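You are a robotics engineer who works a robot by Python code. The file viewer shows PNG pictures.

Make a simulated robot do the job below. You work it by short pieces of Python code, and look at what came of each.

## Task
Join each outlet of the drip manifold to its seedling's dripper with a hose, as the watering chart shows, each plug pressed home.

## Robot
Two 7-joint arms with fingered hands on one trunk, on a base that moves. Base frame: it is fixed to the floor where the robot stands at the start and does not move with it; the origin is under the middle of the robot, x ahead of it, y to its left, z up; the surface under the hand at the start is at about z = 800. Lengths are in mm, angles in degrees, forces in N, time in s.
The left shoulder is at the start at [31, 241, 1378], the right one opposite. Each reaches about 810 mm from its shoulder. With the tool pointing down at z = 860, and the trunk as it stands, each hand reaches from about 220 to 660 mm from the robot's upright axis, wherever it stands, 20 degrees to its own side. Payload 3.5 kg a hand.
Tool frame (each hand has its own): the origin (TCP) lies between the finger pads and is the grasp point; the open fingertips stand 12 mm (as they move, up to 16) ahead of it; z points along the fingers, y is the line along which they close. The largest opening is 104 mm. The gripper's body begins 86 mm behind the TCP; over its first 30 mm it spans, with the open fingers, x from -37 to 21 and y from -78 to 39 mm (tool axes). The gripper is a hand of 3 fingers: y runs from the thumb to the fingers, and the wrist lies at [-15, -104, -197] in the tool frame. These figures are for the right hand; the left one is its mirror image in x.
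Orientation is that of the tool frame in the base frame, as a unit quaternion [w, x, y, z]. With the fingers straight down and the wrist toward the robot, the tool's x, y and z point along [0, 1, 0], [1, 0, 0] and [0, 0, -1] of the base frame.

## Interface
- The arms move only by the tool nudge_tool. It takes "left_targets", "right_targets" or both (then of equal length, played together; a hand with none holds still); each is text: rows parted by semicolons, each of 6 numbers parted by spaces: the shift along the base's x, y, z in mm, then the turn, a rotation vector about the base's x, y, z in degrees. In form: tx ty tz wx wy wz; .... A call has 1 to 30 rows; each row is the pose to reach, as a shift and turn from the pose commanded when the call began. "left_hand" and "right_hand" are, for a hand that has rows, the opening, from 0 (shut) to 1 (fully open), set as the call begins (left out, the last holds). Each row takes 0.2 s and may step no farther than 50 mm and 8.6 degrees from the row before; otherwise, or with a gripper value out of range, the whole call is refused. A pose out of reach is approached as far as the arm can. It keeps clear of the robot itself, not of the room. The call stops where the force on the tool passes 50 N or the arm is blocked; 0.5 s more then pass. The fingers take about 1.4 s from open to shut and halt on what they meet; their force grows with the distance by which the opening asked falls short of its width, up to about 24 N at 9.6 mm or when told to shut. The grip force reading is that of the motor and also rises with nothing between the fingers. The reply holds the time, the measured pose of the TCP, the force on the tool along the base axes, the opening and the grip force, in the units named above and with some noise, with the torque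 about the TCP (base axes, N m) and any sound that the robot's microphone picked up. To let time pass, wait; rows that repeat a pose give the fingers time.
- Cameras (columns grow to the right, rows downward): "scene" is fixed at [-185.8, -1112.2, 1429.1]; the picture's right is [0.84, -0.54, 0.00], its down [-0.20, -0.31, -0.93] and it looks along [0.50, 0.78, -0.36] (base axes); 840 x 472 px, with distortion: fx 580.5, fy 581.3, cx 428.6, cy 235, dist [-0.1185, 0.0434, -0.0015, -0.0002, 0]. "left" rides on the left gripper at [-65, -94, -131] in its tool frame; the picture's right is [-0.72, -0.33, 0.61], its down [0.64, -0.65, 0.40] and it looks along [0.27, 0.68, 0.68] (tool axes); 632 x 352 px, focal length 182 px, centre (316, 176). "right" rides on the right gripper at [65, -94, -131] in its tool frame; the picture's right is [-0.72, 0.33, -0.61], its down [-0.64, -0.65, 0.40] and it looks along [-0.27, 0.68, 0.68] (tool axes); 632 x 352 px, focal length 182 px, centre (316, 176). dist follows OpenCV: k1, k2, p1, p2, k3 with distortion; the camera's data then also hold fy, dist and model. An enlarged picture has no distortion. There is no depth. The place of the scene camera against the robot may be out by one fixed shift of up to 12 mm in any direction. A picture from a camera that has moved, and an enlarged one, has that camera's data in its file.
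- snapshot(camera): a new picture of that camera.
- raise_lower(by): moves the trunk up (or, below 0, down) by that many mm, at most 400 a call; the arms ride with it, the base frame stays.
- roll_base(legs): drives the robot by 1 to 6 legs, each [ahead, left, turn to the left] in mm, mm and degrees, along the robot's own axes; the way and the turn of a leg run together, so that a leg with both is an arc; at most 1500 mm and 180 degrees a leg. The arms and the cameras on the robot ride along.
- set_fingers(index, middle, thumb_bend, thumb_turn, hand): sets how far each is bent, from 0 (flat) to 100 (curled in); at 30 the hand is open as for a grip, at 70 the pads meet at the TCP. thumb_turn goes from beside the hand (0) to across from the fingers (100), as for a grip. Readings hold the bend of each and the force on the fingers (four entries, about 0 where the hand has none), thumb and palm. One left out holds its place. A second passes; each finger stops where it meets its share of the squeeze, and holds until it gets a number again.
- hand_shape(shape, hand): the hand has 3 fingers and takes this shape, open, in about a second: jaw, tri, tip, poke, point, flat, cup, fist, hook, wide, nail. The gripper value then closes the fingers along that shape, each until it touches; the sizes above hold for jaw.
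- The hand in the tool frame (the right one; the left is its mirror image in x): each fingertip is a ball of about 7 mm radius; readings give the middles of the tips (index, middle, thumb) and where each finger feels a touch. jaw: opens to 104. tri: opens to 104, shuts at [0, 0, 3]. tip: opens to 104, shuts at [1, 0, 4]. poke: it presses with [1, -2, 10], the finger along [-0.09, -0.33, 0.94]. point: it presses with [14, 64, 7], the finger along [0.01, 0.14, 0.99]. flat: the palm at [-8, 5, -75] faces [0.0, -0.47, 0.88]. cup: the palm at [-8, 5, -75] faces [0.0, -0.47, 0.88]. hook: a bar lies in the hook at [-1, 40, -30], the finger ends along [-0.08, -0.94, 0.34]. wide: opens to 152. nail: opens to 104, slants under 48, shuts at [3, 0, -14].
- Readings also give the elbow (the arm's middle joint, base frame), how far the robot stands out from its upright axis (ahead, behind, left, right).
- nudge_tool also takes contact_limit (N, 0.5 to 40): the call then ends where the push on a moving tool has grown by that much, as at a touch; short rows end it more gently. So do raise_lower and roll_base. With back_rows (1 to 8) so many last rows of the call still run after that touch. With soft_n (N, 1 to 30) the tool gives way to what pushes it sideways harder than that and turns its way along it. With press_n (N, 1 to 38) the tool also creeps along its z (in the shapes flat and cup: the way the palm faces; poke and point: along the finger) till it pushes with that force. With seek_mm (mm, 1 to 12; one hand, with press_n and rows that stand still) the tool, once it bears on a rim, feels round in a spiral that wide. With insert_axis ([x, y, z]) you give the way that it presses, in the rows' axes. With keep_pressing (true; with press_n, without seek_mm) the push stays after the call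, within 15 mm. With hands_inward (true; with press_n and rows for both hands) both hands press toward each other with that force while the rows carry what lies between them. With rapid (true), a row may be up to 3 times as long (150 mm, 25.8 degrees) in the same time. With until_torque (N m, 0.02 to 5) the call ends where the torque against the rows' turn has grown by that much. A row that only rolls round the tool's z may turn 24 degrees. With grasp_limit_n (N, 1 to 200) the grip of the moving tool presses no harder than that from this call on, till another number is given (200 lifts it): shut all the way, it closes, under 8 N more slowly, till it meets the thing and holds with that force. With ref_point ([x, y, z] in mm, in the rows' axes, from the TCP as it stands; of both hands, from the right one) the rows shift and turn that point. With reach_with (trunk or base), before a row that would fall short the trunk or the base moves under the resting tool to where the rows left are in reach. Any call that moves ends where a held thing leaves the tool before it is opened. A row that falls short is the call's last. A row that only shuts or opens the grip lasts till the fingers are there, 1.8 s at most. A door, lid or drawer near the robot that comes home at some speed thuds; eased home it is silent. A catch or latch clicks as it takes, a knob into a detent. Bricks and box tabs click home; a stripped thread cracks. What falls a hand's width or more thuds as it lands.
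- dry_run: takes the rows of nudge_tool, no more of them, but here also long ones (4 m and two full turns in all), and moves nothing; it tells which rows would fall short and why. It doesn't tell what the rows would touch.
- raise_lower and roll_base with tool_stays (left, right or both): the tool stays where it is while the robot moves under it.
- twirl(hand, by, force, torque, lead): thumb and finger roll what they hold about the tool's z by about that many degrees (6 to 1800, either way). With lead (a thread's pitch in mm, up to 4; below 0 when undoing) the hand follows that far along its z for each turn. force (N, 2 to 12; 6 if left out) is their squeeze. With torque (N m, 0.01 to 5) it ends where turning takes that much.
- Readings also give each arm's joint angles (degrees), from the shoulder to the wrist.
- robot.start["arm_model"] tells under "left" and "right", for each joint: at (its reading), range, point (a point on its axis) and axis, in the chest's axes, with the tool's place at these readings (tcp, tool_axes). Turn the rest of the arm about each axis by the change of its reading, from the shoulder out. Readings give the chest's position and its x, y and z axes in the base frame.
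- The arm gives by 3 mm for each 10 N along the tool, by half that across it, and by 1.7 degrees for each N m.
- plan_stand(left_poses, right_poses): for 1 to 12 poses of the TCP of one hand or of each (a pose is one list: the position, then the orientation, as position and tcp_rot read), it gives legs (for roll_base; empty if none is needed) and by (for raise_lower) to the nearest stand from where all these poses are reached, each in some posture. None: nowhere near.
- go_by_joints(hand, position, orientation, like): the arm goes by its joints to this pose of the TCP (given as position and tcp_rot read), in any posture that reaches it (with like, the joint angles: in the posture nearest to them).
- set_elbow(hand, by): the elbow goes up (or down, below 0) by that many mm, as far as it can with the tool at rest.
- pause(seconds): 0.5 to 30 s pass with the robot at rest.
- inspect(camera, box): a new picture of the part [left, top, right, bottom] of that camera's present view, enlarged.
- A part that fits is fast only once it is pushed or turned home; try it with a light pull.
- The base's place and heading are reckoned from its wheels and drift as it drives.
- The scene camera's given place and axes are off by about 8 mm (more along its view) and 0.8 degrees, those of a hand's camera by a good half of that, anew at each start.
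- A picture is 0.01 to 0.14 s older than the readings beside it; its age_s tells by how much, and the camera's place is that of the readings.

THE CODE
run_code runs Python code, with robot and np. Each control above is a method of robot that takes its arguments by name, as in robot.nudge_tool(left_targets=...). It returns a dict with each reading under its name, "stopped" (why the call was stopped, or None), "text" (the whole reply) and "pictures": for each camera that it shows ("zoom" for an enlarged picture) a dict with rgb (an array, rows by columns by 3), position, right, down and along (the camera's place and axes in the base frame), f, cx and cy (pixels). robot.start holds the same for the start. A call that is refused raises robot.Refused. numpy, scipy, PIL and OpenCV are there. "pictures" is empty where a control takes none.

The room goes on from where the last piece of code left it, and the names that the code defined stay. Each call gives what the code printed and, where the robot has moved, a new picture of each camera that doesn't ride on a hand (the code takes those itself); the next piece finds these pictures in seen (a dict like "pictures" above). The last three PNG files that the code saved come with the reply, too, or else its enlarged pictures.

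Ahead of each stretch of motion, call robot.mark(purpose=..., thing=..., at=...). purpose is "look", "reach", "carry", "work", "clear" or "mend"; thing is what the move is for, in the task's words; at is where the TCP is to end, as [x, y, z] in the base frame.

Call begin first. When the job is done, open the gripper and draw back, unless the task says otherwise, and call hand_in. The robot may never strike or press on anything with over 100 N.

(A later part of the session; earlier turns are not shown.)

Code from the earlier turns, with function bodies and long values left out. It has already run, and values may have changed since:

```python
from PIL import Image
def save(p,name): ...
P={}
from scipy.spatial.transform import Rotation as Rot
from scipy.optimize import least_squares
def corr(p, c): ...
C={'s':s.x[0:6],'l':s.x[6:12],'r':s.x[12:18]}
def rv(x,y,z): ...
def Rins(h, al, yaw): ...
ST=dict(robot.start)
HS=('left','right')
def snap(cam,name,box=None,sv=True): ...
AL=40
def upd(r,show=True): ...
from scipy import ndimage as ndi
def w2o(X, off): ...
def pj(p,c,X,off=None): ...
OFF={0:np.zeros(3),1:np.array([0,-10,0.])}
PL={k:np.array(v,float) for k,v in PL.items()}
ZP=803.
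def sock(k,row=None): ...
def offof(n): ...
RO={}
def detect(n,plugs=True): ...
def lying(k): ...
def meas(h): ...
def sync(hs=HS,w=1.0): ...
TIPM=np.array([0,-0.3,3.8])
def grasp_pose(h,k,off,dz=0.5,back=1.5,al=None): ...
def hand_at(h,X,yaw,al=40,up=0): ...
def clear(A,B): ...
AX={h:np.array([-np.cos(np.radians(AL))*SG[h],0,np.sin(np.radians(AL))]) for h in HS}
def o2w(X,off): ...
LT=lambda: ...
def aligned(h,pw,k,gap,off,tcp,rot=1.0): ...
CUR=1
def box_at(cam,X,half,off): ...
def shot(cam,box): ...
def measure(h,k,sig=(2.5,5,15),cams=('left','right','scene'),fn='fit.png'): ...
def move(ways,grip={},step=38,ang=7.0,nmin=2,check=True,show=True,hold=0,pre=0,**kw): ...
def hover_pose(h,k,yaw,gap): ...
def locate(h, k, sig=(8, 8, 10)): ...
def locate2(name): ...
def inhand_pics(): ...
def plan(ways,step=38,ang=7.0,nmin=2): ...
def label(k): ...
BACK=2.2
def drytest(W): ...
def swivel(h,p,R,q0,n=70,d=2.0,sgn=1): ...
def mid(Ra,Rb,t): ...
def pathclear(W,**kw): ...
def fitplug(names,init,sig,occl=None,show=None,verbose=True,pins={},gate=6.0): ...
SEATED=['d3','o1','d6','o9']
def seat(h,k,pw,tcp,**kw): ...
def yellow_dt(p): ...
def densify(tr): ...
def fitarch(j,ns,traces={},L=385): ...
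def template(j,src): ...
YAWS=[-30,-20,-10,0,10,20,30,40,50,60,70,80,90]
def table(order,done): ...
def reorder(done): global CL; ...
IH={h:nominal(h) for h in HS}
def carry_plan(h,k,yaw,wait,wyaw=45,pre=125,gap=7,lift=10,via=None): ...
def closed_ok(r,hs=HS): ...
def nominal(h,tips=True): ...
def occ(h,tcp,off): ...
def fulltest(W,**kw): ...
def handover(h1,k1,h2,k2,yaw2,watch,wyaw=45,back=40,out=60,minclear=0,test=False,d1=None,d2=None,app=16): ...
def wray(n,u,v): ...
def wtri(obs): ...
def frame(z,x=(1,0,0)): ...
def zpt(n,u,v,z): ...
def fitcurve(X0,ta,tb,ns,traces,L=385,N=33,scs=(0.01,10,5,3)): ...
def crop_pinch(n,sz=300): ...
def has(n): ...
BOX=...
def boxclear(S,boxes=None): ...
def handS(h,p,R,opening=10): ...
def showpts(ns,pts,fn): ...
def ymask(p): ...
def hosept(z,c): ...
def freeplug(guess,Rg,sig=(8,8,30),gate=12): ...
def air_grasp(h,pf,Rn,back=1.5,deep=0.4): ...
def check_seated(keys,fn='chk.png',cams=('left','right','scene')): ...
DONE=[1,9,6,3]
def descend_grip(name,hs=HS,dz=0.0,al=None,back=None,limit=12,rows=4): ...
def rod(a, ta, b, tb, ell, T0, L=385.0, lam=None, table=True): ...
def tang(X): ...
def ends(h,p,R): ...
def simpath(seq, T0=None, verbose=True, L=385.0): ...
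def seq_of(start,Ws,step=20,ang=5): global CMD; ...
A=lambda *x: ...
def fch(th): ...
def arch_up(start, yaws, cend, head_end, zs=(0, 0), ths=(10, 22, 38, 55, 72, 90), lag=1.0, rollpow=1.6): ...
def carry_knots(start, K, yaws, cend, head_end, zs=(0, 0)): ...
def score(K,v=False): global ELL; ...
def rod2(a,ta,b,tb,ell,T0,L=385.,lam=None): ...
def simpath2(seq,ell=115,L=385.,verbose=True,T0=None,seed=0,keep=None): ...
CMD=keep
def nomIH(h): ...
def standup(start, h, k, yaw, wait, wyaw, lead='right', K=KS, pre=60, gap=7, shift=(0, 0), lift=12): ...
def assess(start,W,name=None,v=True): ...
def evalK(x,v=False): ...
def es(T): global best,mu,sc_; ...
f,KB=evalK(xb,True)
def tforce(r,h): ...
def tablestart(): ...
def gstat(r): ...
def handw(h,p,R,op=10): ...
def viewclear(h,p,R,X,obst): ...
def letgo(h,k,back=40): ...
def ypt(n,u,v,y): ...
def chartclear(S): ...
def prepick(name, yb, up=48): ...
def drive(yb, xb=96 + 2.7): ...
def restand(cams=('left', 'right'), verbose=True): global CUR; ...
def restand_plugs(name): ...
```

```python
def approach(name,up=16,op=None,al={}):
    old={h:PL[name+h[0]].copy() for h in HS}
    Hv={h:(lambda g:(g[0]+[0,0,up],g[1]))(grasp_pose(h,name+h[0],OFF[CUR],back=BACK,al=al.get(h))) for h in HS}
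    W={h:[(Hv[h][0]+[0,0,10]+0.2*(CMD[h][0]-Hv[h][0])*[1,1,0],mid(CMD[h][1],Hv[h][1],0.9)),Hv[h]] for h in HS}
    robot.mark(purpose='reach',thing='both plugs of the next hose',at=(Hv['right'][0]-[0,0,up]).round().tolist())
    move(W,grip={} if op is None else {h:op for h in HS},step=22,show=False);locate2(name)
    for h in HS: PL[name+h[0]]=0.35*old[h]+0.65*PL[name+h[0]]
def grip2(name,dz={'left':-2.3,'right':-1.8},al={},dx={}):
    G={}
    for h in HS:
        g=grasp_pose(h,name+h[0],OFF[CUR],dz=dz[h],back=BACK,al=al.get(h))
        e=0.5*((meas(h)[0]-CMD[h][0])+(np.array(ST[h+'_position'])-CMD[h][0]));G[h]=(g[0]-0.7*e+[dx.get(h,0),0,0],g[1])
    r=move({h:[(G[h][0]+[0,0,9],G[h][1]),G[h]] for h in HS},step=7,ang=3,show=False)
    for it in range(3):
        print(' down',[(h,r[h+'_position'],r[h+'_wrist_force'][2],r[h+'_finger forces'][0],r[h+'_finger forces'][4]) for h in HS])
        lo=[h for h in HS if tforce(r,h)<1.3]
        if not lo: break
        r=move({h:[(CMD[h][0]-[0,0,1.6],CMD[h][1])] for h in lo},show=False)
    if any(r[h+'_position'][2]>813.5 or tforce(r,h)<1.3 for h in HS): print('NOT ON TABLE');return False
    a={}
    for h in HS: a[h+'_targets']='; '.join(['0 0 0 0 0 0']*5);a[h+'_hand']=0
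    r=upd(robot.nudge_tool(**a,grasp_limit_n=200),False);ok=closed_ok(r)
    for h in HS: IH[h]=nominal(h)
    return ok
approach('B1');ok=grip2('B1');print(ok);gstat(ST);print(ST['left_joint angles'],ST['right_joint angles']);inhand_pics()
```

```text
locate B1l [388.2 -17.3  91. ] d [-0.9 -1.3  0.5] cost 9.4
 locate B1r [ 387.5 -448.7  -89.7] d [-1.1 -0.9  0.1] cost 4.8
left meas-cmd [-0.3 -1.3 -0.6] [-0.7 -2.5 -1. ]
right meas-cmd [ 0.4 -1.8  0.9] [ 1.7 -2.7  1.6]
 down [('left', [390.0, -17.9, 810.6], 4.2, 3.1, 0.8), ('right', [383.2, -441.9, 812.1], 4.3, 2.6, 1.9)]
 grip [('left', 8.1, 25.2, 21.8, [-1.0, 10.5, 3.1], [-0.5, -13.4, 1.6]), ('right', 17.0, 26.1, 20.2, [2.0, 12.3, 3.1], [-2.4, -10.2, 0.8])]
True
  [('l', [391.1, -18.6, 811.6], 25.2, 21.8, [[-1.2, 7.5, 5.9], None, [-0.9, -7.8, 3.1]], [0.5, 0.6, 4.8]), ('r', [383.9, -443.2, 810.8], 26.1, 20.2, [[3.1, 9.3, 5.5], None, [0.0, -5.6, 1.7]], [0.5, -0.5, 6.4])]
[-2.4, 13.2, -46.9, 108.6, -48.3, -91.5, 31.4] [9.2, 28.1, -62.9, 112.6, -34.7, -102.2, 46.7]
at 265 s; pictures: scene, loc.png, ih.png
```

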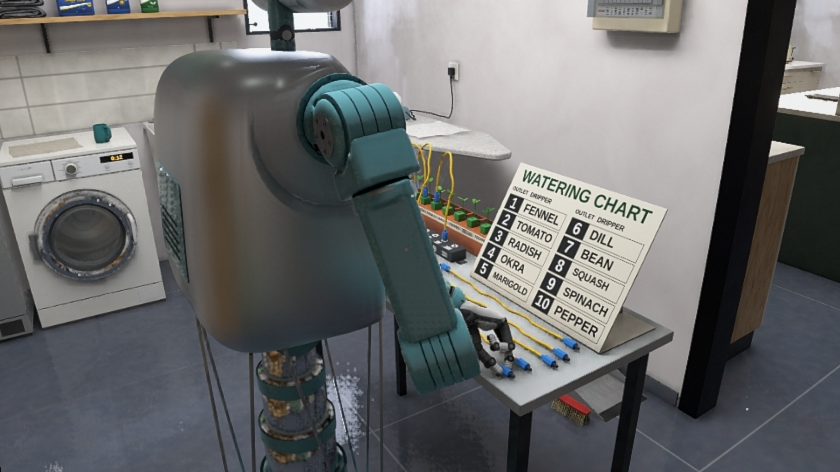

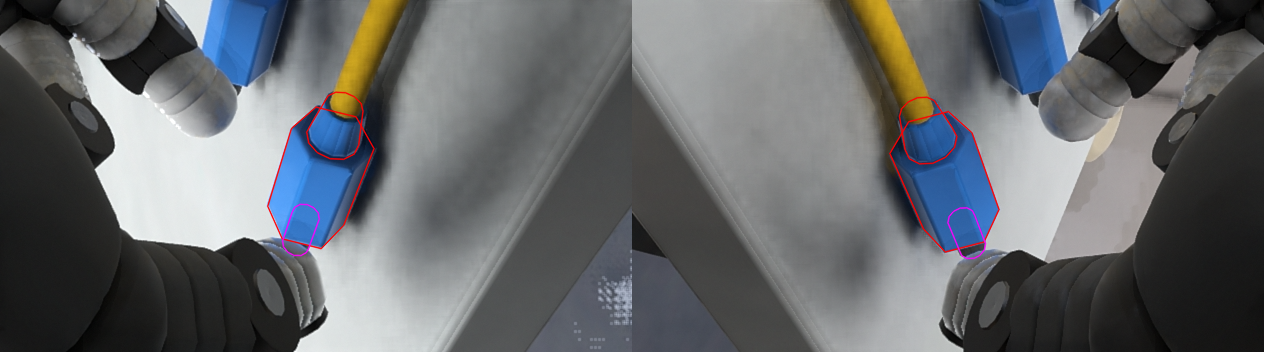

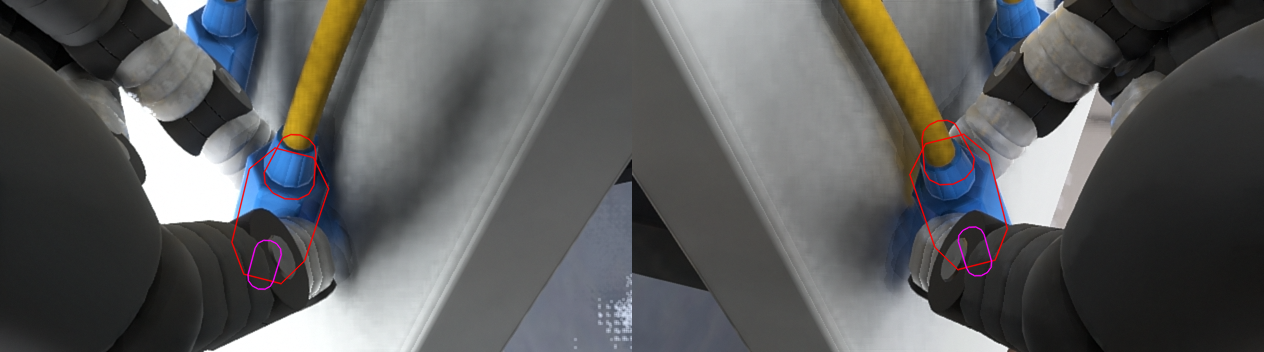

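```python
print(ST['right_bend'],ST['right_grip_width'],ST['right_gripper_force'],ST['right_ft_torque'])
a=shot('right',[270,185,340,240]);b=shot('scene',[470,335,550,390]);save(P[a],'z1.png');save(P[b],'z2.png')
old=[n for n,p in P.items() if p['cam']=='right' and abs(p['st'].get('time_s',0)-227)<1.2 and p['f']>500]
print(old)
Image.fromarray(np.hstack([crop_pinch(old[-1],500),crop_pinch(shot('right',[252,175,357,245]),500)])).save('cmp.png')
```

```text
[67.0, 100.0, 64.0, 100.0] 17.0 23.9 [-0.01, -0.09, 0.01]
Traceback (most recent call last):
  File "code150", line 4, in <module>
    old=[n for n,p in P.items() if p['cam']=='right' and abs(p['st'].get('time_s',0)-227)<1.2 and p['f']>500]
                                                             ~^^^^^^
KeyError: 'st'
at 265 s; pictures: z1.png, z2.png
```

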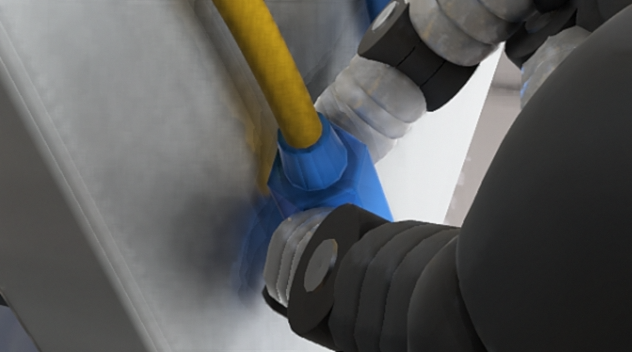

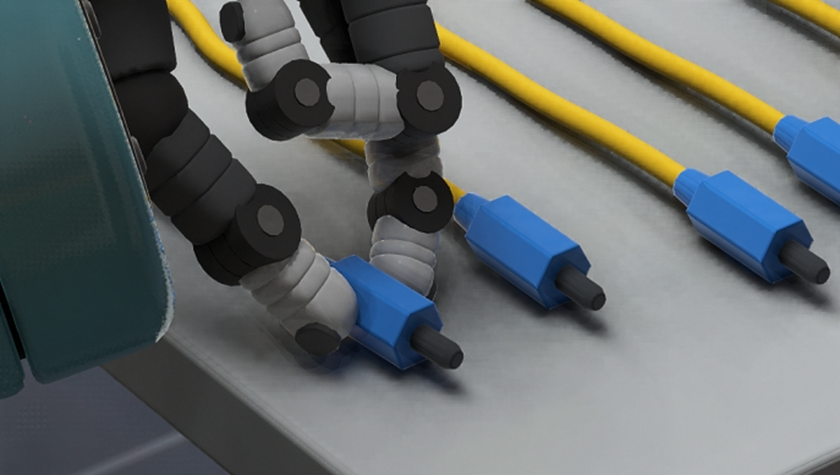

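```python
tcp=meas('right');c0,Rp=lying('B1r');ns=[shot('scene',box_at('scene',c0,32,None)),shot('right',box_at('right',c0,32,OFF[CUR]))]
pf=fitplug(ns[:1],(c0,Rp),(3,8,20),None,show=['fit.png',c0],gate=4)
print(pf[0].round(1),pf[1].round(2))
T=np.array(ST['right_fingertips']);tw=o2w(T@tcp[1].T+tcp[0],OFF[CUR]);print('tips world',tw.round(1),'in plug',((tw-pf[0])@pf[1]).round(1))
```

```text
fit d [-0.  -0.1  0.8  0.3  6.4 -6.3] sd [1.6 1.8 1.7 1.8 2.4 4.9] cost 7.6 [('s857', 90)]
[ 387.8 -448.5  809.5] [[ 0.99  0.11  0.11]
 [ 0.12  0.   -0.99]
 [-0.11  0.99 -0.01]]
tips world [[ 400.8 -443.   807.5]
 [ 384.4 -412.1  860.9]
 [ 378.2 -444.9  811.9]] in plug [[ 13.6  -0.5  -4. ]
 [ -4.8  50.7 -37.2]
 [ -9.3   1.4  -4.7]]
at 265 s; pictures: fit.png
```

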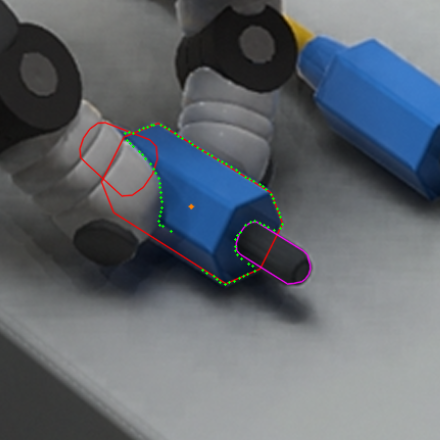

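```python
robot.mark(purpose='mend',thing='skewed pinch on the right plug',at=CMD['right'][0].round().tolist())
p,R=CMD['right']
r=move({'right':[(p+[0,0,0.5],R)]},grip={'right':0.2},pre=1,show=False);print(r['right_position'],r['right_wrist_force'],r['right_finger forces'],r['right_grip_width'],r.get('right_touch'),r['right_fingertips'],r['right_bend'])
b=shot('scene',[470,335,550,390]);save(P[b],'z2.png');inhand_pics()
```

```text
[383.6, -443.2, 810.8] [-0.8, 0.2, 2.8] [3.8, 0.0, 0.1, 0.0, 0.8, 0.1] 22.1 [[4.7, 14.5, 10.0], None, [0.2, -6.8, 2.1]] [[2.0, 14.1, 2.8], [-8.5, -3.6, -57.8], [0.6, -13.9, 1.8]] [65.0, 100.0, 63.0, 100.0]
at 266 s; pictures: scene, z2.png, ih.png
```

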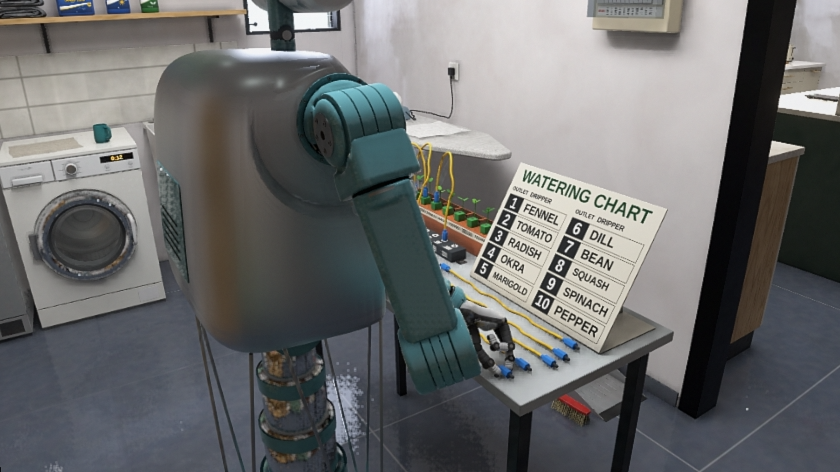

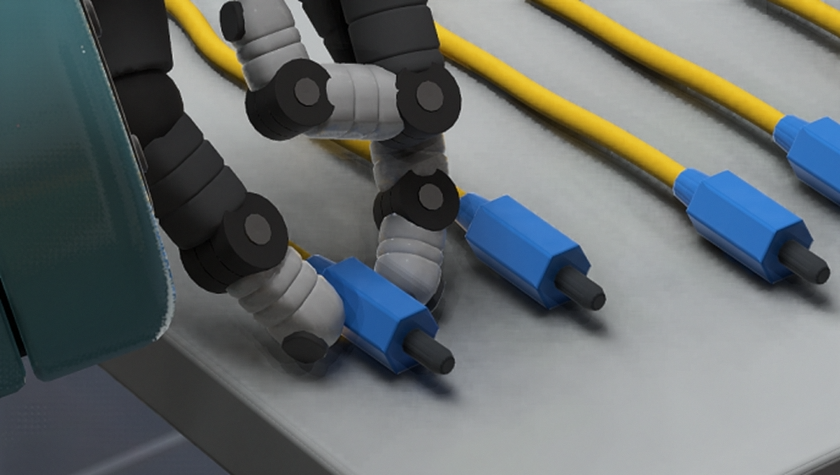

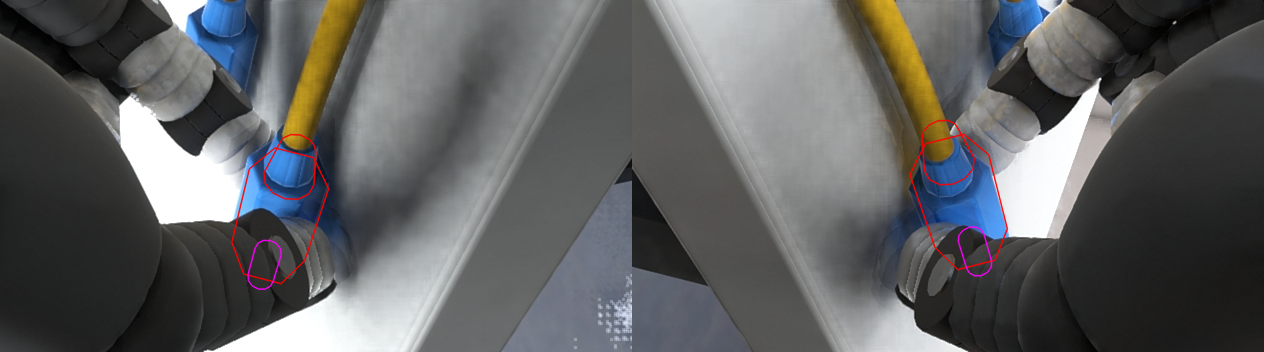

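```python
r=upd(robot.nudge_tool(right_targets='; '.join(['0 0 0 0 0 0']*4),right_hand=0,grasp_limit_n=200),False);print(closed_ok(r));gstat(r);print(r['right_bend'])
for h in HS: IH[h]=nominal(h)
b=shot('scene',[470,335,550,390]);save(P[b],'z2.png');inhand_pics()
```

```text
grip [('left', 8.2, 25.2, 21.7, [-1.0, 10.5, 3.1], [-0.5, -13.4, 1.6]), ('right', 16.6, 18.7, 19.4, [0.5, 13.5, 3.1], [-0.9, -11.7, 1.5])]
True
  [('l', [391.1, -18.6, 811.7], 25.2, 21.7, [[-0.6, 8.3, 5.2], None, [-0.3, -7.9, 2.5]], [1.3, 0.0, 3.9]), ('r', [383.5, -442.9, 810.3], 18.7, 19.4, [[1.2, 8.8, 2.3], None, [-0.6, -6.0, 1.5]], [-0.1, 0.2, 2.1])]
[66.0, 100.0, 65.0, 100.0]
at 267 s; pictures: scene, z2.png, ih.png
```

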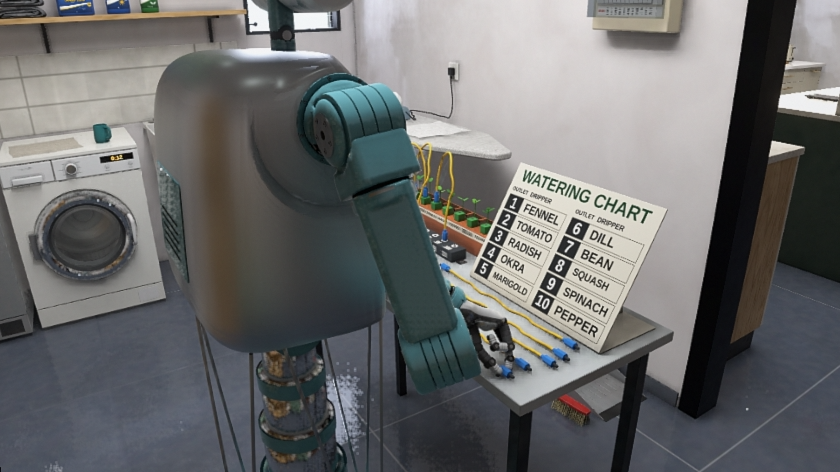

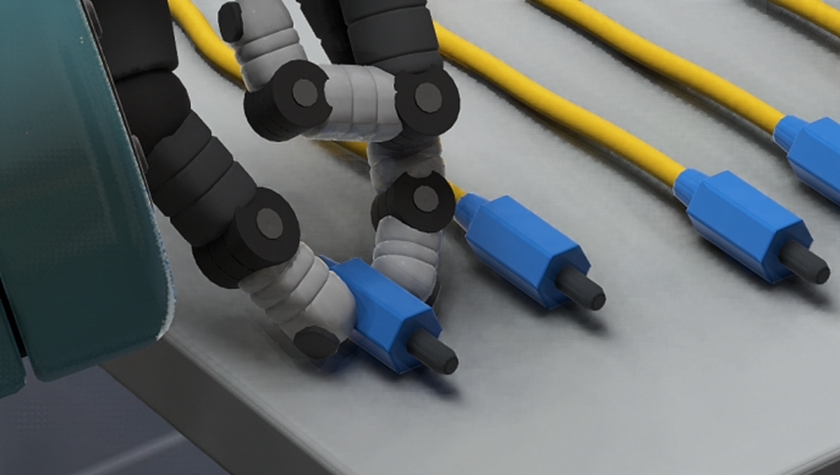

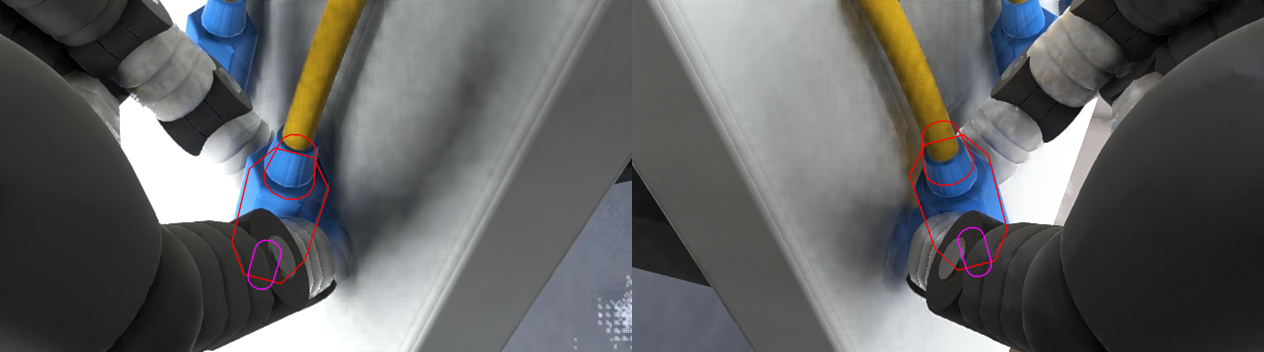

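```python
def basew():
    x,y,th=ST['robot x, y, heading'];return o2w([x,y,0],OFF[CUR])[0]
def lyingS(skip):
    S=[]
    for nm in ('B1','B2','B3','B4','B5'):
        if nm in skip: continue
        a=np.r_[PL[nm+'l'][:2],ZP];b=np.r_[PL[nm+'r'][:2],ZP]
        for e in (a,b): S+=[np.r_[e+[0,d,0],7.5] for d in (-12,-6,0,6,12)]
        for t in np.linspace(0.04,0.96,70):
            for dx in (-6,0,6): S.append(np.r_[(a+(b-a)*t)[:2]+[dx,0],805.3,2.8])
    return np.array(S) if S else np.array([[0,0,0,1.]])
USED=['B1']
def standup_far(start,h,k,yaw,wait,wyaw,xb,yb,**kw):
    keep=OFF[CUR].copy();bw=basew();sh=rv(0,0,keep[2])@np.r_[bw[:2]-[xb,yb],0]
    # virtual offset: the world as it will lie before the robot at the new stand
    c=np.array([600,250,0.]);OFF[CUR]=keep+[sh[0],sh[1],0]
    try: W=standup(start,h,k,yaw,w2o(wait,OFF[CUR])[0],wyaw,K=KB,**kw)
    finally: OFF[CUR]=keep
    return W
def assess2(start,W):
    seq=seq_of(start,[W],10,4);L=np.linalg.norm(ends('right',*start['right'])[0]-ends('left',*start['left'])[0])
    for ell,dl in ((115,2),(105,3.5)):
        o=simpath2(seq,ell,L+dl,verbose=False);print(' ell',ell,'peak R %.1f L %.1f'%(abs(o[:,0]).max(),abs(o[:,2]).max()),end=';')
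    LS=lyingS(USED);print()
    for h in HS:
        cl=[]
        for s in seq:
            S=handw(h,*s[h]);c=s[h][0]+s[h][1]@TIPM;ax=s[h][1]@AX[h];Pg=np.c_[o2w(np.array([c+ax*d for d in (0,10,22)]),OFF[CUR]),[7.5,7.5,2.7]]
            cl.append((boxclear(S,BOX[:2]),chartclear(S),clear(S,LS),clear(Pg,LS),(Pg[2,2]-Pg[2,3])-802.3))
        print(' ',h,'manifold/chart/hand-lying/plug-lying/pin-table',np.array(cl).min(0).round())
    print('  hands',round(min(clear(handS('left',*s['left']),handS('right',*s['right'])) for s in seq)))
st=tablestart();XB,YB5=75,190
W=standup_far(st,'left','o5',20,(545,100,880),25,XB,YB5)
W={h:[(st[h][0]+[0,0,1.5],st[h][1])]+W[h] for h in HS}
for h in HS: print(h,[w[0].round().tolist() for w in W[h]])
WA={h:W[h][:7] for h in HS};assess2(st,WA)
print(drytest(W));print(fulltest(WA,step=22,ang=7.5),len(plan(WA,22,7.5)['left']))
```

```text
left [[390.0, -18.0, 813.0], [389.0, -21.0, 814.0], [389.0, -28.0, 814.0], [389.0, -46.0, 814.0], [398.0, -61.0, 831.0], [481.0, -78.0, 854.0], [560.0, -114.0, 877.0], [603.0, -130.0, 872.0], [617.0, -135.0, 865.0]]
right [[383.0, -441.0, 813.0], [383.0, -439.0, 817.0], [383.0, -433.0, 824.0], [384.0, -417.0, 831.0], [389.0, -396.0, 833.0], [437.0, -358.0, 857.0], [503.0, -299.0, 882.0], [531.0, -309.0, 882.0], [537.0, -311.0, 882.0]]
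 ell 115 peak R 7.6 L 7.7; ell 105 peak R 9.8 L 12.2;
  left manifold/chart/hand-lying/plug-lying/pin-table [101.  36.   9.   6.   1.]
  right manifold/chart/hand-lying/plug-lying/pin-table [283.  86.  12.  13.   2.]
  hands 33
every row is in reach
every row is in reach 30
at 267 s; pictures: scene
```

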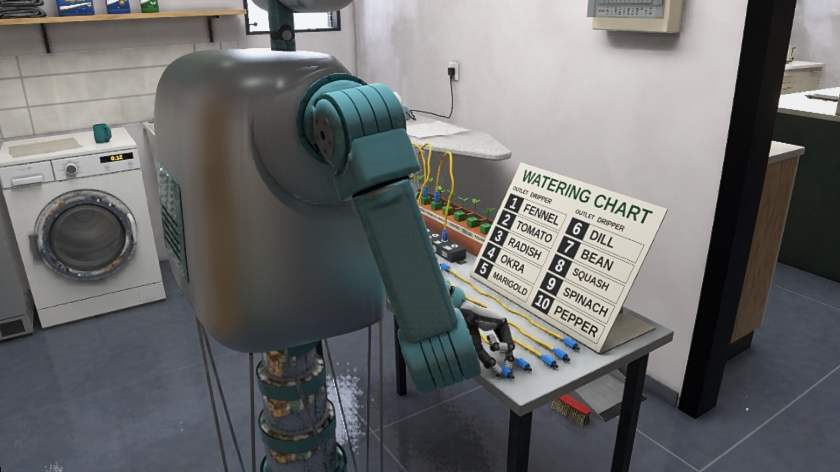

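```python
robot.mark(purpose='carry',thing='hose to outlet 5',at=[617,268,865])
r=move(WA,step=22,ang=7.5,show=False);gstat(r);print(r['left_joint angles'],r['right_joint angles'],r['stands out'])
inhand_pics();_=snap('left','l')
```

```text
[('l', [560.9, -116.5, 876.1], 9.8, 9.8, [[-0.9, 7.1, 5.0], None, [-1.1, -9.1, 3.3]], [0.9, 0.3, 0.3]), ('r', [502.1, -301.7, 883.0], 8.1, 7.8, [[1.5, 8.9, 3.7], None, [-1.1, -6.1, 3.3]], [0.1, 0.3, -0.6])]
[14.7, 8.4, -48.8, 96.6, -43.4, -79.8, 138.3] [-2.2, 4.6, -41.5, 108.5, -53.3, -72.0, 128.6] [513.0, 240.0, 329.0, 314.0]
at 275 s; pictures: scene, ih.png, l.png
```

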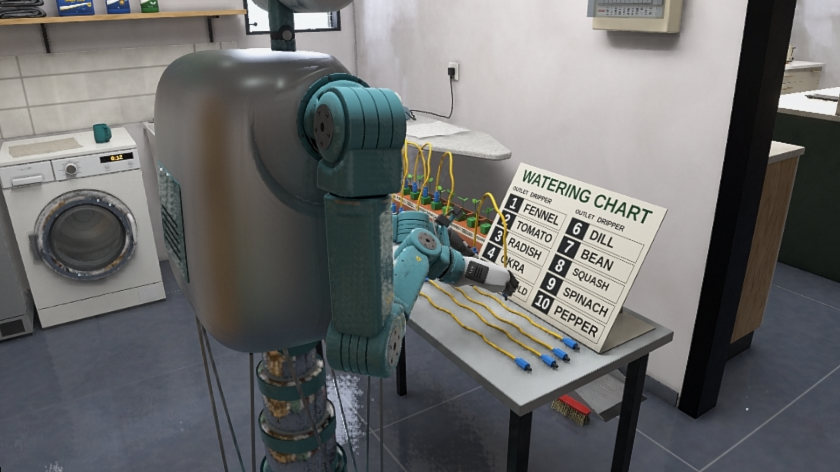

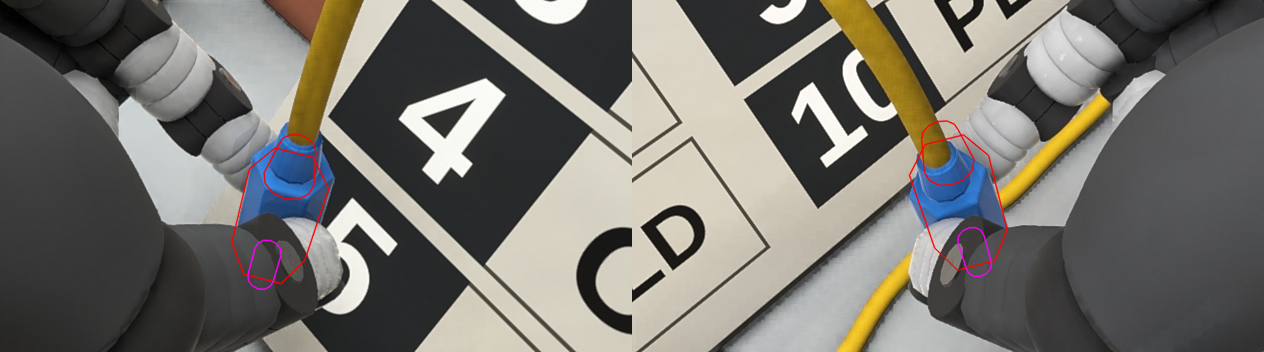

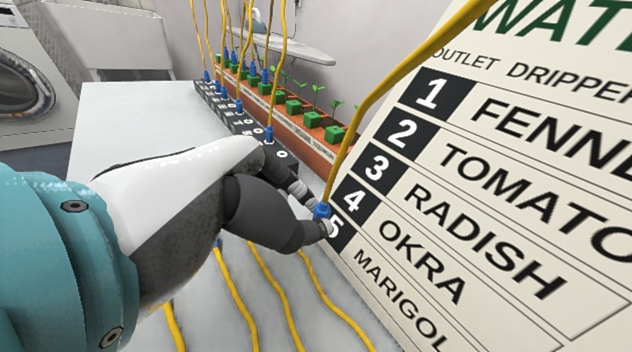

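```python
r=drive(YB5,XB);gstat(r)
G=restand();print(basew(),{h:o2w(CMD[h][0],OFF[CUR])[0].round() for h in HS})
_=snap('left','l');_=snap('right','r')
```

```text
leg [12, 410, 0]
[77.3, 183.3, 0.5] None
  [('l', [569.4, 283.2, 876.0], 10.6, 10.4, [[-0.7, 7.4, 4.7], None, [-1.6, -6.9, 2.8]], [-0.8, 0.3, 0.2]), ('r', [508.3, 99.0, 882.0], 8.3, 8.1, [[0.5, 9.0, 3.2], None, [-0.9, -5.7, 2.9]], [0.1, -0.1, -0.7])]
 stand 3 [-0.81 -8.7  -1.01] rings ['lo5', 'lo7', 'ro10', 'ro5', 'ro7', 'ro8'] rms 0.45
 stand 3 [-0.81 -8.62 -0.93] rings ['ld7', 'lo5', 'lo7', 'rd7', 'rd8', 'ro10', 'ro5', 'ro7', 'ro8'] rms 0.51
 stand 3 [-0.81 -8.62 -0.93] rings ['ld7', 'lo5', 'lo7', 'rd7', 'rd8', 'ro10', 'ro5', 'ro7', 'ro8'] rms 0.51
[ 79.1237462  183.41745989   0.        ] {'left': array([569., 293., 876.]), 'right': array([511., 105., 883.])}
at 278 s; pictures: scene, l.png, r.png
```

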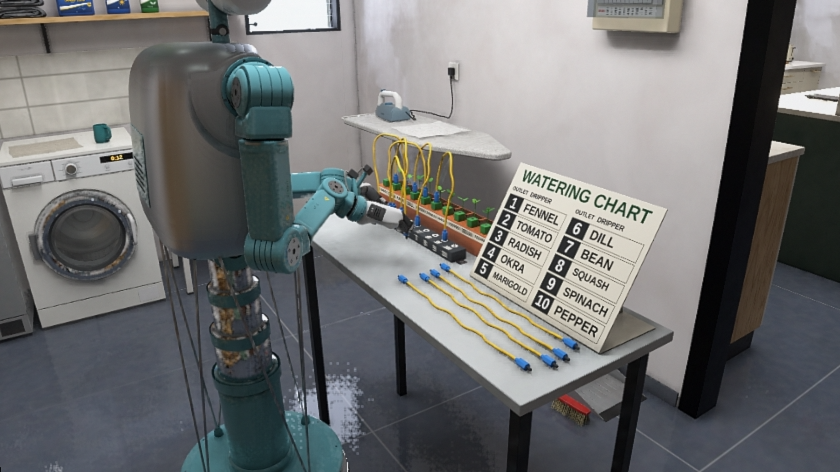

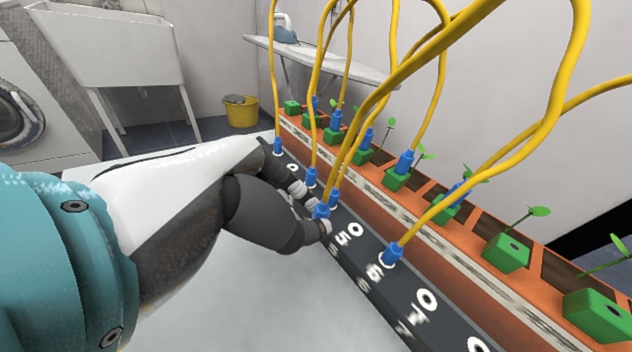

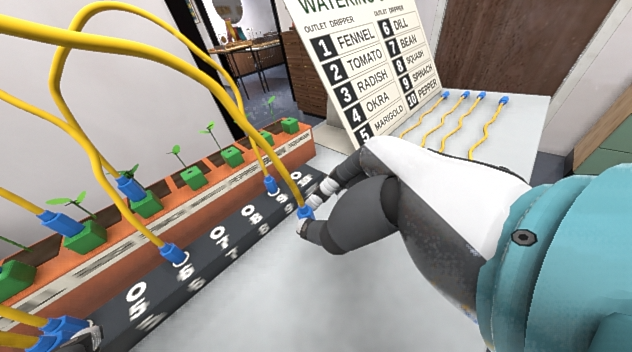

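```python
def to_hover(h,k,yaw,wait,wyaw,minclear=0,test=False):
    o='left' if h=='right' else 'right';off=OFF[CUR]
    p,R=hover_pose(h,k,yaw,7);d=-R[:,2]*[1,1,0];d/=np.linalg.norm(d)
    Rw=rv(0,0,off[2])@Rins(o,AL,wyaw);pw_=w2o(wait,off)[0]-Rw@TIPM;c=CMD[o]
    W={h:[(p+d*16+[0,0,8],R),(p,R)],o:[(c[0]+0.75*(pw_-c[0]),mid(c[1],Rw,0.75)),(pw_,Rw)]}
    cl=pathclear(W);t=fulltest(W,step=16)
    if test or 'short' in t or min(cl['left'][0],cl['right'][0])<minclear or cl['hands']<18: print(t);raise Exception('check')
    robot.mark(purpose='carry',thing='hose plug to '+label(k),at=p.round().tolist())
    r=move(W,step=16,show=False);gstat(r);sync(w=0.5)
    return measure(h,k)
pw,tcp,ns=to_hover('left','o5',17,(550,102,880),28)
```

```text
clearance {'left': (np.float64(9.4), 4, [620.0, 267.0, 865.0]), 'right': (np.float64(57.8), 9, [544.0, 93.0, 882.0]), 'hands': 21}
  [('l', [619.3, 264.9, 865.8], 10.7, 10.3, [[-0.8, 7.0, 5.4], None, [-1.1, -7.6, 3.5]], [-0.1, 0.8, -0.6]), ('r', [546.9, 92.4, 882.7], 8.3, 8.1, [[1.8, 8.9, 3.2], None, [-0.8, -6.6, 2.9]], [-0.8, -0.3, -0.3])]
 reg left [-0.1, -0.0, 0.1, 0.0, -0.0, -0.0] 1 0.02
 reg right [-0.1, -0.0, -0.6, -0.1, -0.0, 0.2] 8 0.2
 reg scene [-0.1, -0.1, 0.6, -0.0, -0.0, 0.0] 3 0.14
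 fit d [-0.2  0.1  3.7 -0.6 -3.6  3.3] sd [0.4 0.4 0.3 1.  1.8 3.5] cost 24.9 [('l883', 90), ('r889', 90), ('s895', 33)]
 tip-socket [-1.84 -2.35 10.65] axis tilt [-0.7 -3.3]
 in hand [-1.5 -1.4  2.8] [ 0.759 -0.063  0.648] tcp [618.5 265.5 864.8] cmd [619.1 266.1 864.8]
at 279 s; pictures: scene, fit.png
```

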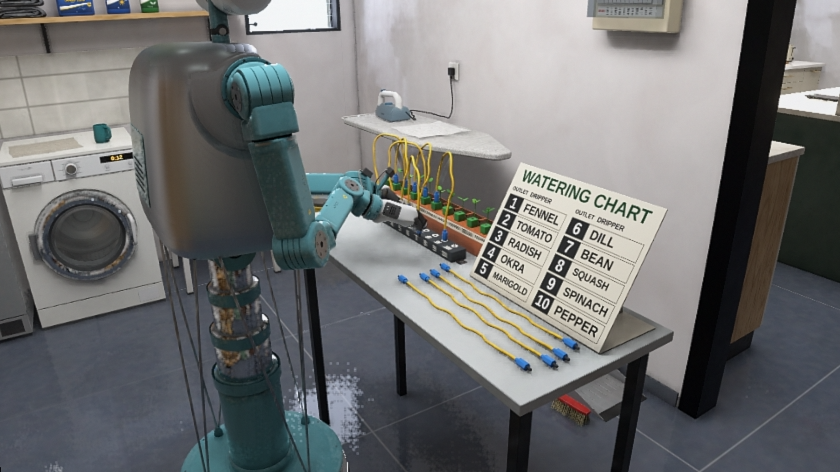

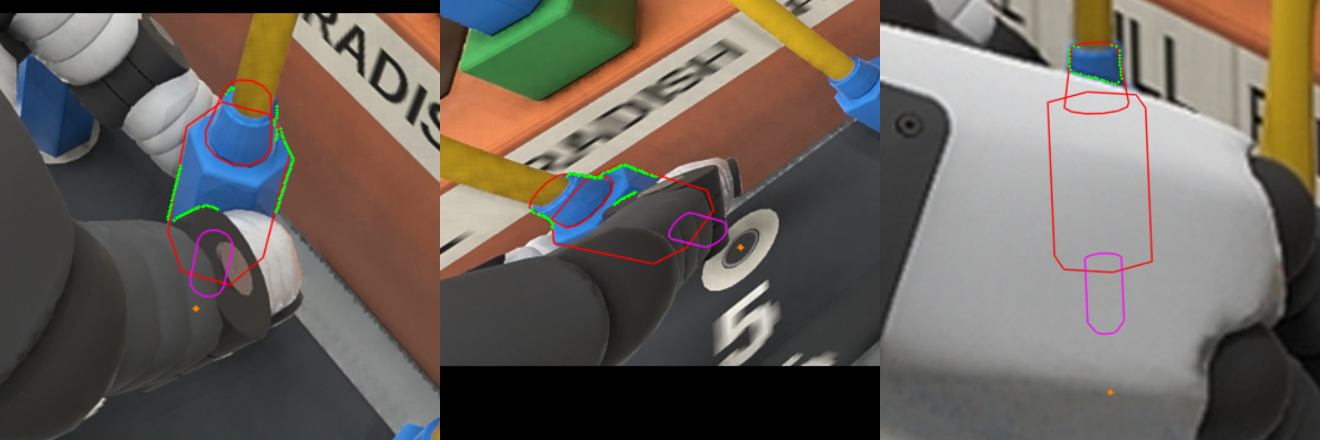

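```python
SC=corr(P['_scene'],C['s'])[0]
def sceneclear(Xw,poses):
    ray=np.c_[Xw+np.linspace(0.012,0.3,120)[:,None]*(SC-Xw),np.zeros(120)]
    return {h:round(clear(ray,handw(h,*pr))) for h,pr in poses.items()}
c=CMD['right']
for d in ([0,0,0],[0,0,50],[0,0,62],[15,5,55],[15,5,65],[-20,0,45]): print(d,sceneclear(sock('o5')+[0,0,6],{'right':(c[0]+d,c[1]),'left':CMD['left']}),round(clear(handS('right',c[0]+d,c[1]),handS('left',*CMD['left']))))
```

```text
[0, 0, 0] {'right': -13, 'left': 12} 21
[0, 0, 50] {'right': 20, 'left': 12} 54
[0, 0, 62] {'right': 31, 'left': 12} 60
[15, 5, 55] {'right': 32, 'left': 12} 51
[15, 5, 65] {'right': 41, 'left': 12} 51
[-20, 0, 45] {'right': 8, 'left': 12} 49
at 279 s; pictures: none, as the robot has not moved
```

```python
pa,Ra=aligned('left',pw,'o5',7.5,OFF[CUR],tcp,rot=0.5)
robot.mark(purpose='carry',thing='hose plug to '+label('o5'),at=pa.round().tolist())
r=move({'left':[(pa,Ra)],'right':[(c[0]+[10,3,50],c[1])]},step=16,show=False);gstat(r);sync(w=0.5)
pw,tcp,ns=measure('left','o5')
```

```text
[('l', [620.0, 267.5, 861.6], 10.6, 10.5, [[-2.1, 7.0, 5.0], None, [-1.2, -7.4, 3.5]], [0.1, 0.3, -0.4]), ('r', [557.1, 97.9, 932.6], 8.3, 8.2, [[0.5, 8.5, 2.4], None, [-0.2, -5.6, 3.1]], [-0.1, -0.3, -0.2])]
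 reg left [-0.4, -0.0, 0.4, 0.0, -0.1, 0.0] 1 0.07
 reg right [0.0, 0.1, -0.2, -0.1, 0.0, 0.1] 11 0.19
 reg scene [-0.3, -0.0, 0.8, 0.0, 0.0, 0.0] 5 0.1
 fit d [ 0.3  0.8 -1.2  2.8 -1.  -4.4] sd [0.5 0.5 0.4 1.8 3.  3.4] cost 15.3 [('l896', 90), ('s908', 48)]
 tip-socket [-1.37  1.47  6.26] axis tilt [-3.4 -2.1]
 in hand [-0.5 -0.5  3.7] [ 0.789 -0.08   0.609] tcp [619.7 268.  861.6] cmd [620.3 267.8 861.7]
at 281 s; pictures: scene, fit.png
```

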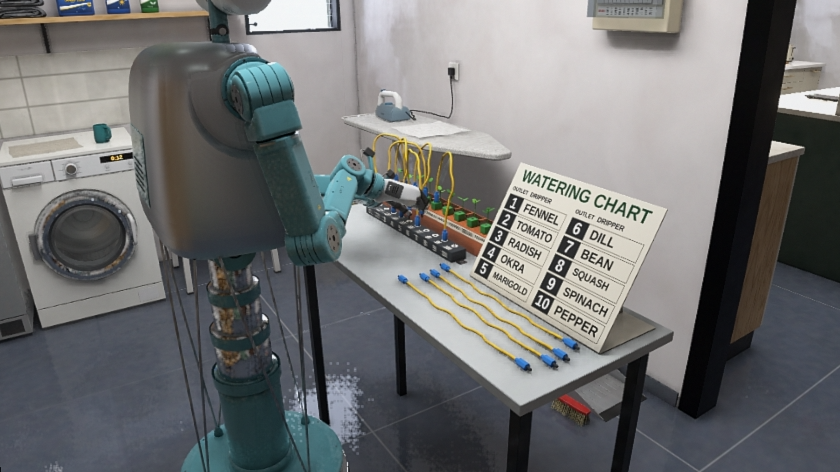

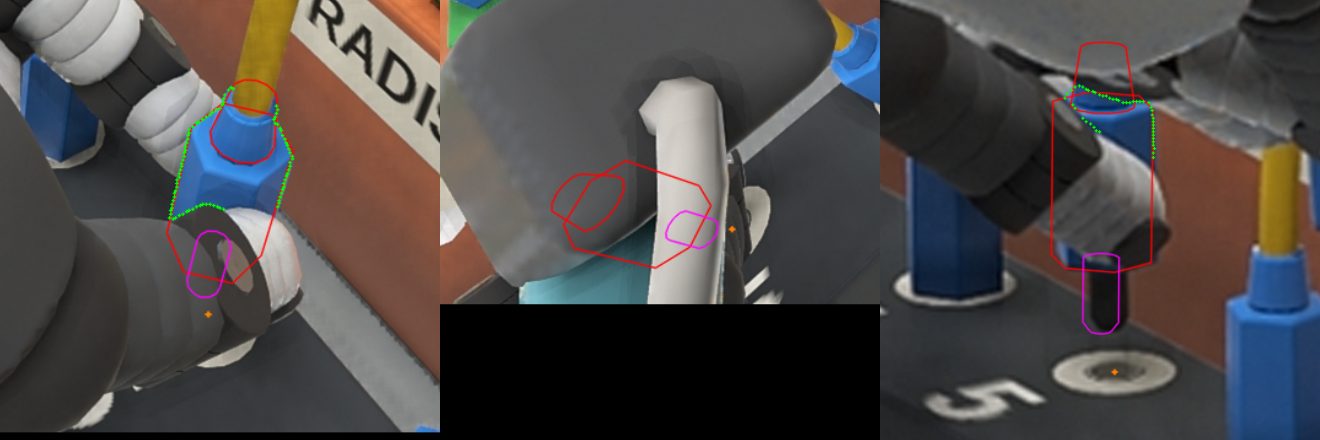

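```python
def pinobs(n,pw):
    # dark pin in a picture: centre of the dark run across the pin, 3.5 mm above its tip
    p=P[n];c=p['c'];X=pw[0]+pw[1][:,2]*(LT()-3.5);uv=pj(p,c,X,offof(n))[0];k=p['f']/np.linalg.norm(w2o(X,offof(n))[0]-corr(p,c)[0])
    g=np.asarray(p['rgb']).astype(float).sum(2);xs=np.arange(-7,7.01,0.1);pr=np.mean([ndi.map_coordinates(g,[np.full(len(xs),uv[1]+d*k),uv[0]+xs*k],order=1) for d in (-1.5,-0.75,0,0.5)],0)
    w=54;cs=np.convolve(pr,np.ones(w)/w,'valid');i=cs.argmin();dx=xs[i]+2.65
    print(' pin offset %.2f mm, contrast %.0f/%.0f'%(dx,cs[i],np.median(np.r_[pr[:i],pr[i+w:]])));return dx
dx=pinobs(ns[-1],pw)
tip=sock('o5')+[-0.65,0.6,6.3];a=np.array([np.radians(-2.0),np.radians(-2.0),-1]);a/=np.linalg.norm(a)
Rn=Rot.from_rotvec(np.cross(pw[1][:,2],a)).as_matrix()@pw[1];pw2=(tip-a*LT(),Rn)
good,pw,tcp,r=seat('left','o5',pw2,tcp);gstat(r)
```

```text
pin offset 1.25 mm, contrast 69/166
  ! heard: snap
 press left o5 snap True F [-4.8, 1.2, 16.3] z 841.4 cmd 832.9 None
 pull F [-1.3, 1.0, -0.8] z 843.3 []
 pull2 F [-0.8, -0.4, -0.5] z 843.7 []
 reg left [-0.6, 0.8, 0.4, -0.1, -0.1, 0.1] 1 0.18
 reg right [0.0, 0.1, -0.2, -0.1, 0.0, 0.1] 11 0.19
 reg scene [-0.2, -0.0, 0.6, 0.0, -0.0, 0.0] 4 0.12
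 fit d [ 0.2 -0.1 -0.8  1.7  1.5  1.1] sd [0.4 0.3 0.2 1.2 1.5 2.3] cost 20.0 [('l909', 90), ('r915', 90), ('s921', 50)]
 tip-socket [ -0.86   0.56 -10.31] axis tilt [-2.7  1.5]
 in hand [-0.  -0.6  4.3] [ 0.808 -0.053  0.587] tcp [619.7 265.7 845.8] cmd [619.7 266.4 845.4]
 NOT CONFIRMED
  [('l', [620.4, 264.4, 843.7], 9.9, 10.0, [[-1.2, 6.3, 4.4], None, [-1.4, -8.3, 4.1]], [-0.8, -0.4, -0.5]), ('r', [556.9, 96.6, 932.9], 8.2, 8.1, [[0.8, 9.1, 3.4], None, [0.3, -7.0, 2.4]], [-0.7, -1.2, -0.9])]
at 286 s; pictures: scene, fit.png
```

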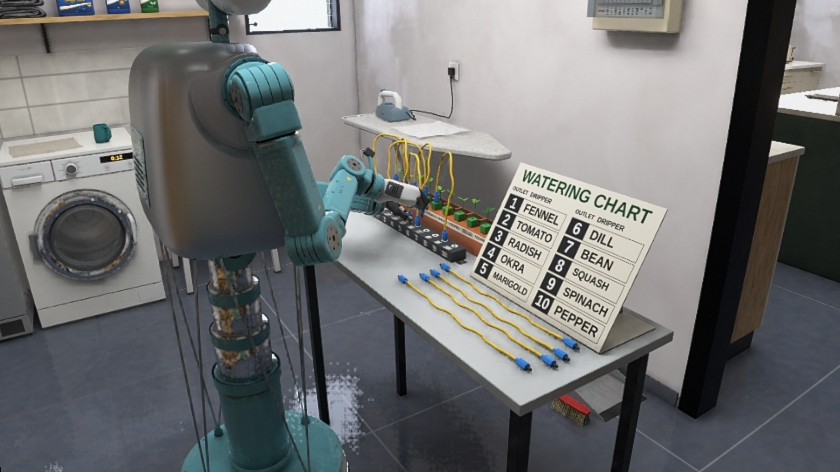

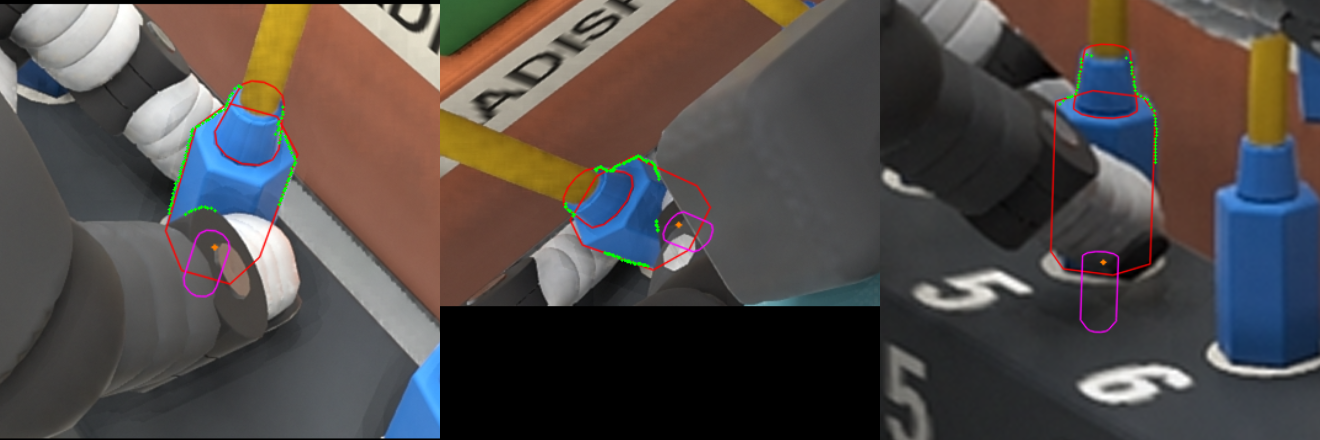

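```python
def pullmore(h,k,dz=1.4):
    p,R=CMD[h];r=move({h:[(p+[0,0,dz],R)]},step=6,hold=2,show=False);print(' pull F',r[h+'_wrist_force'],'z',r[h+'_position'][2],[l for l in r['text'].split('\n') if 'heard' in l])
    pw,tcp,ns=measure(h,k);d=(pw[0]+pw[1][:,2]*LT()-sock(k))[2];good=r[h+'_wrist_force'][2]<-1.2 and d<-9.3
    if good and k not in SEATED: SEATED.append(k)
    print(' SEATED' if good else ' NOT CONFIRMED');return good,pw,tcp,r
good,pw,tcp,r=pullmore('left','o5')
```

```text
pull F [-0.8, -1.7, -4.8] z 846.4 []
 reg left [-0.3, -0.3, 0.5, 0.1, -0.1, -0.0] 1 0.08
 reg right [0.0, 0.1, -0.2, -0.1, 0.0, 0.1] 11 0.2
 reg scene [-0.2, -0.1, 0.6, -0.0, 0.0, 0.0] 4 0.12
 fit d [-1.3  0.1  3.6 -2.7 10.9  7.6] sd [0.3 0.3 0.4 0.8 1.3 2.3] cost 42.7 [('l922', 90), ('r928', 90), ('s934', 54)]
 tip-socket [ 1.64  3.07 -7.38] axis tilt [ 3.5 10.4]
 in hand [-2.  -0.6  1.1] [0.765 0.133 0.63 ] tcp [621.  264.5 844.8] cmd [619.7 266.4 846.8]
 NOT CONFIRMED
at 287 s; pictures: scene, fit.png
```

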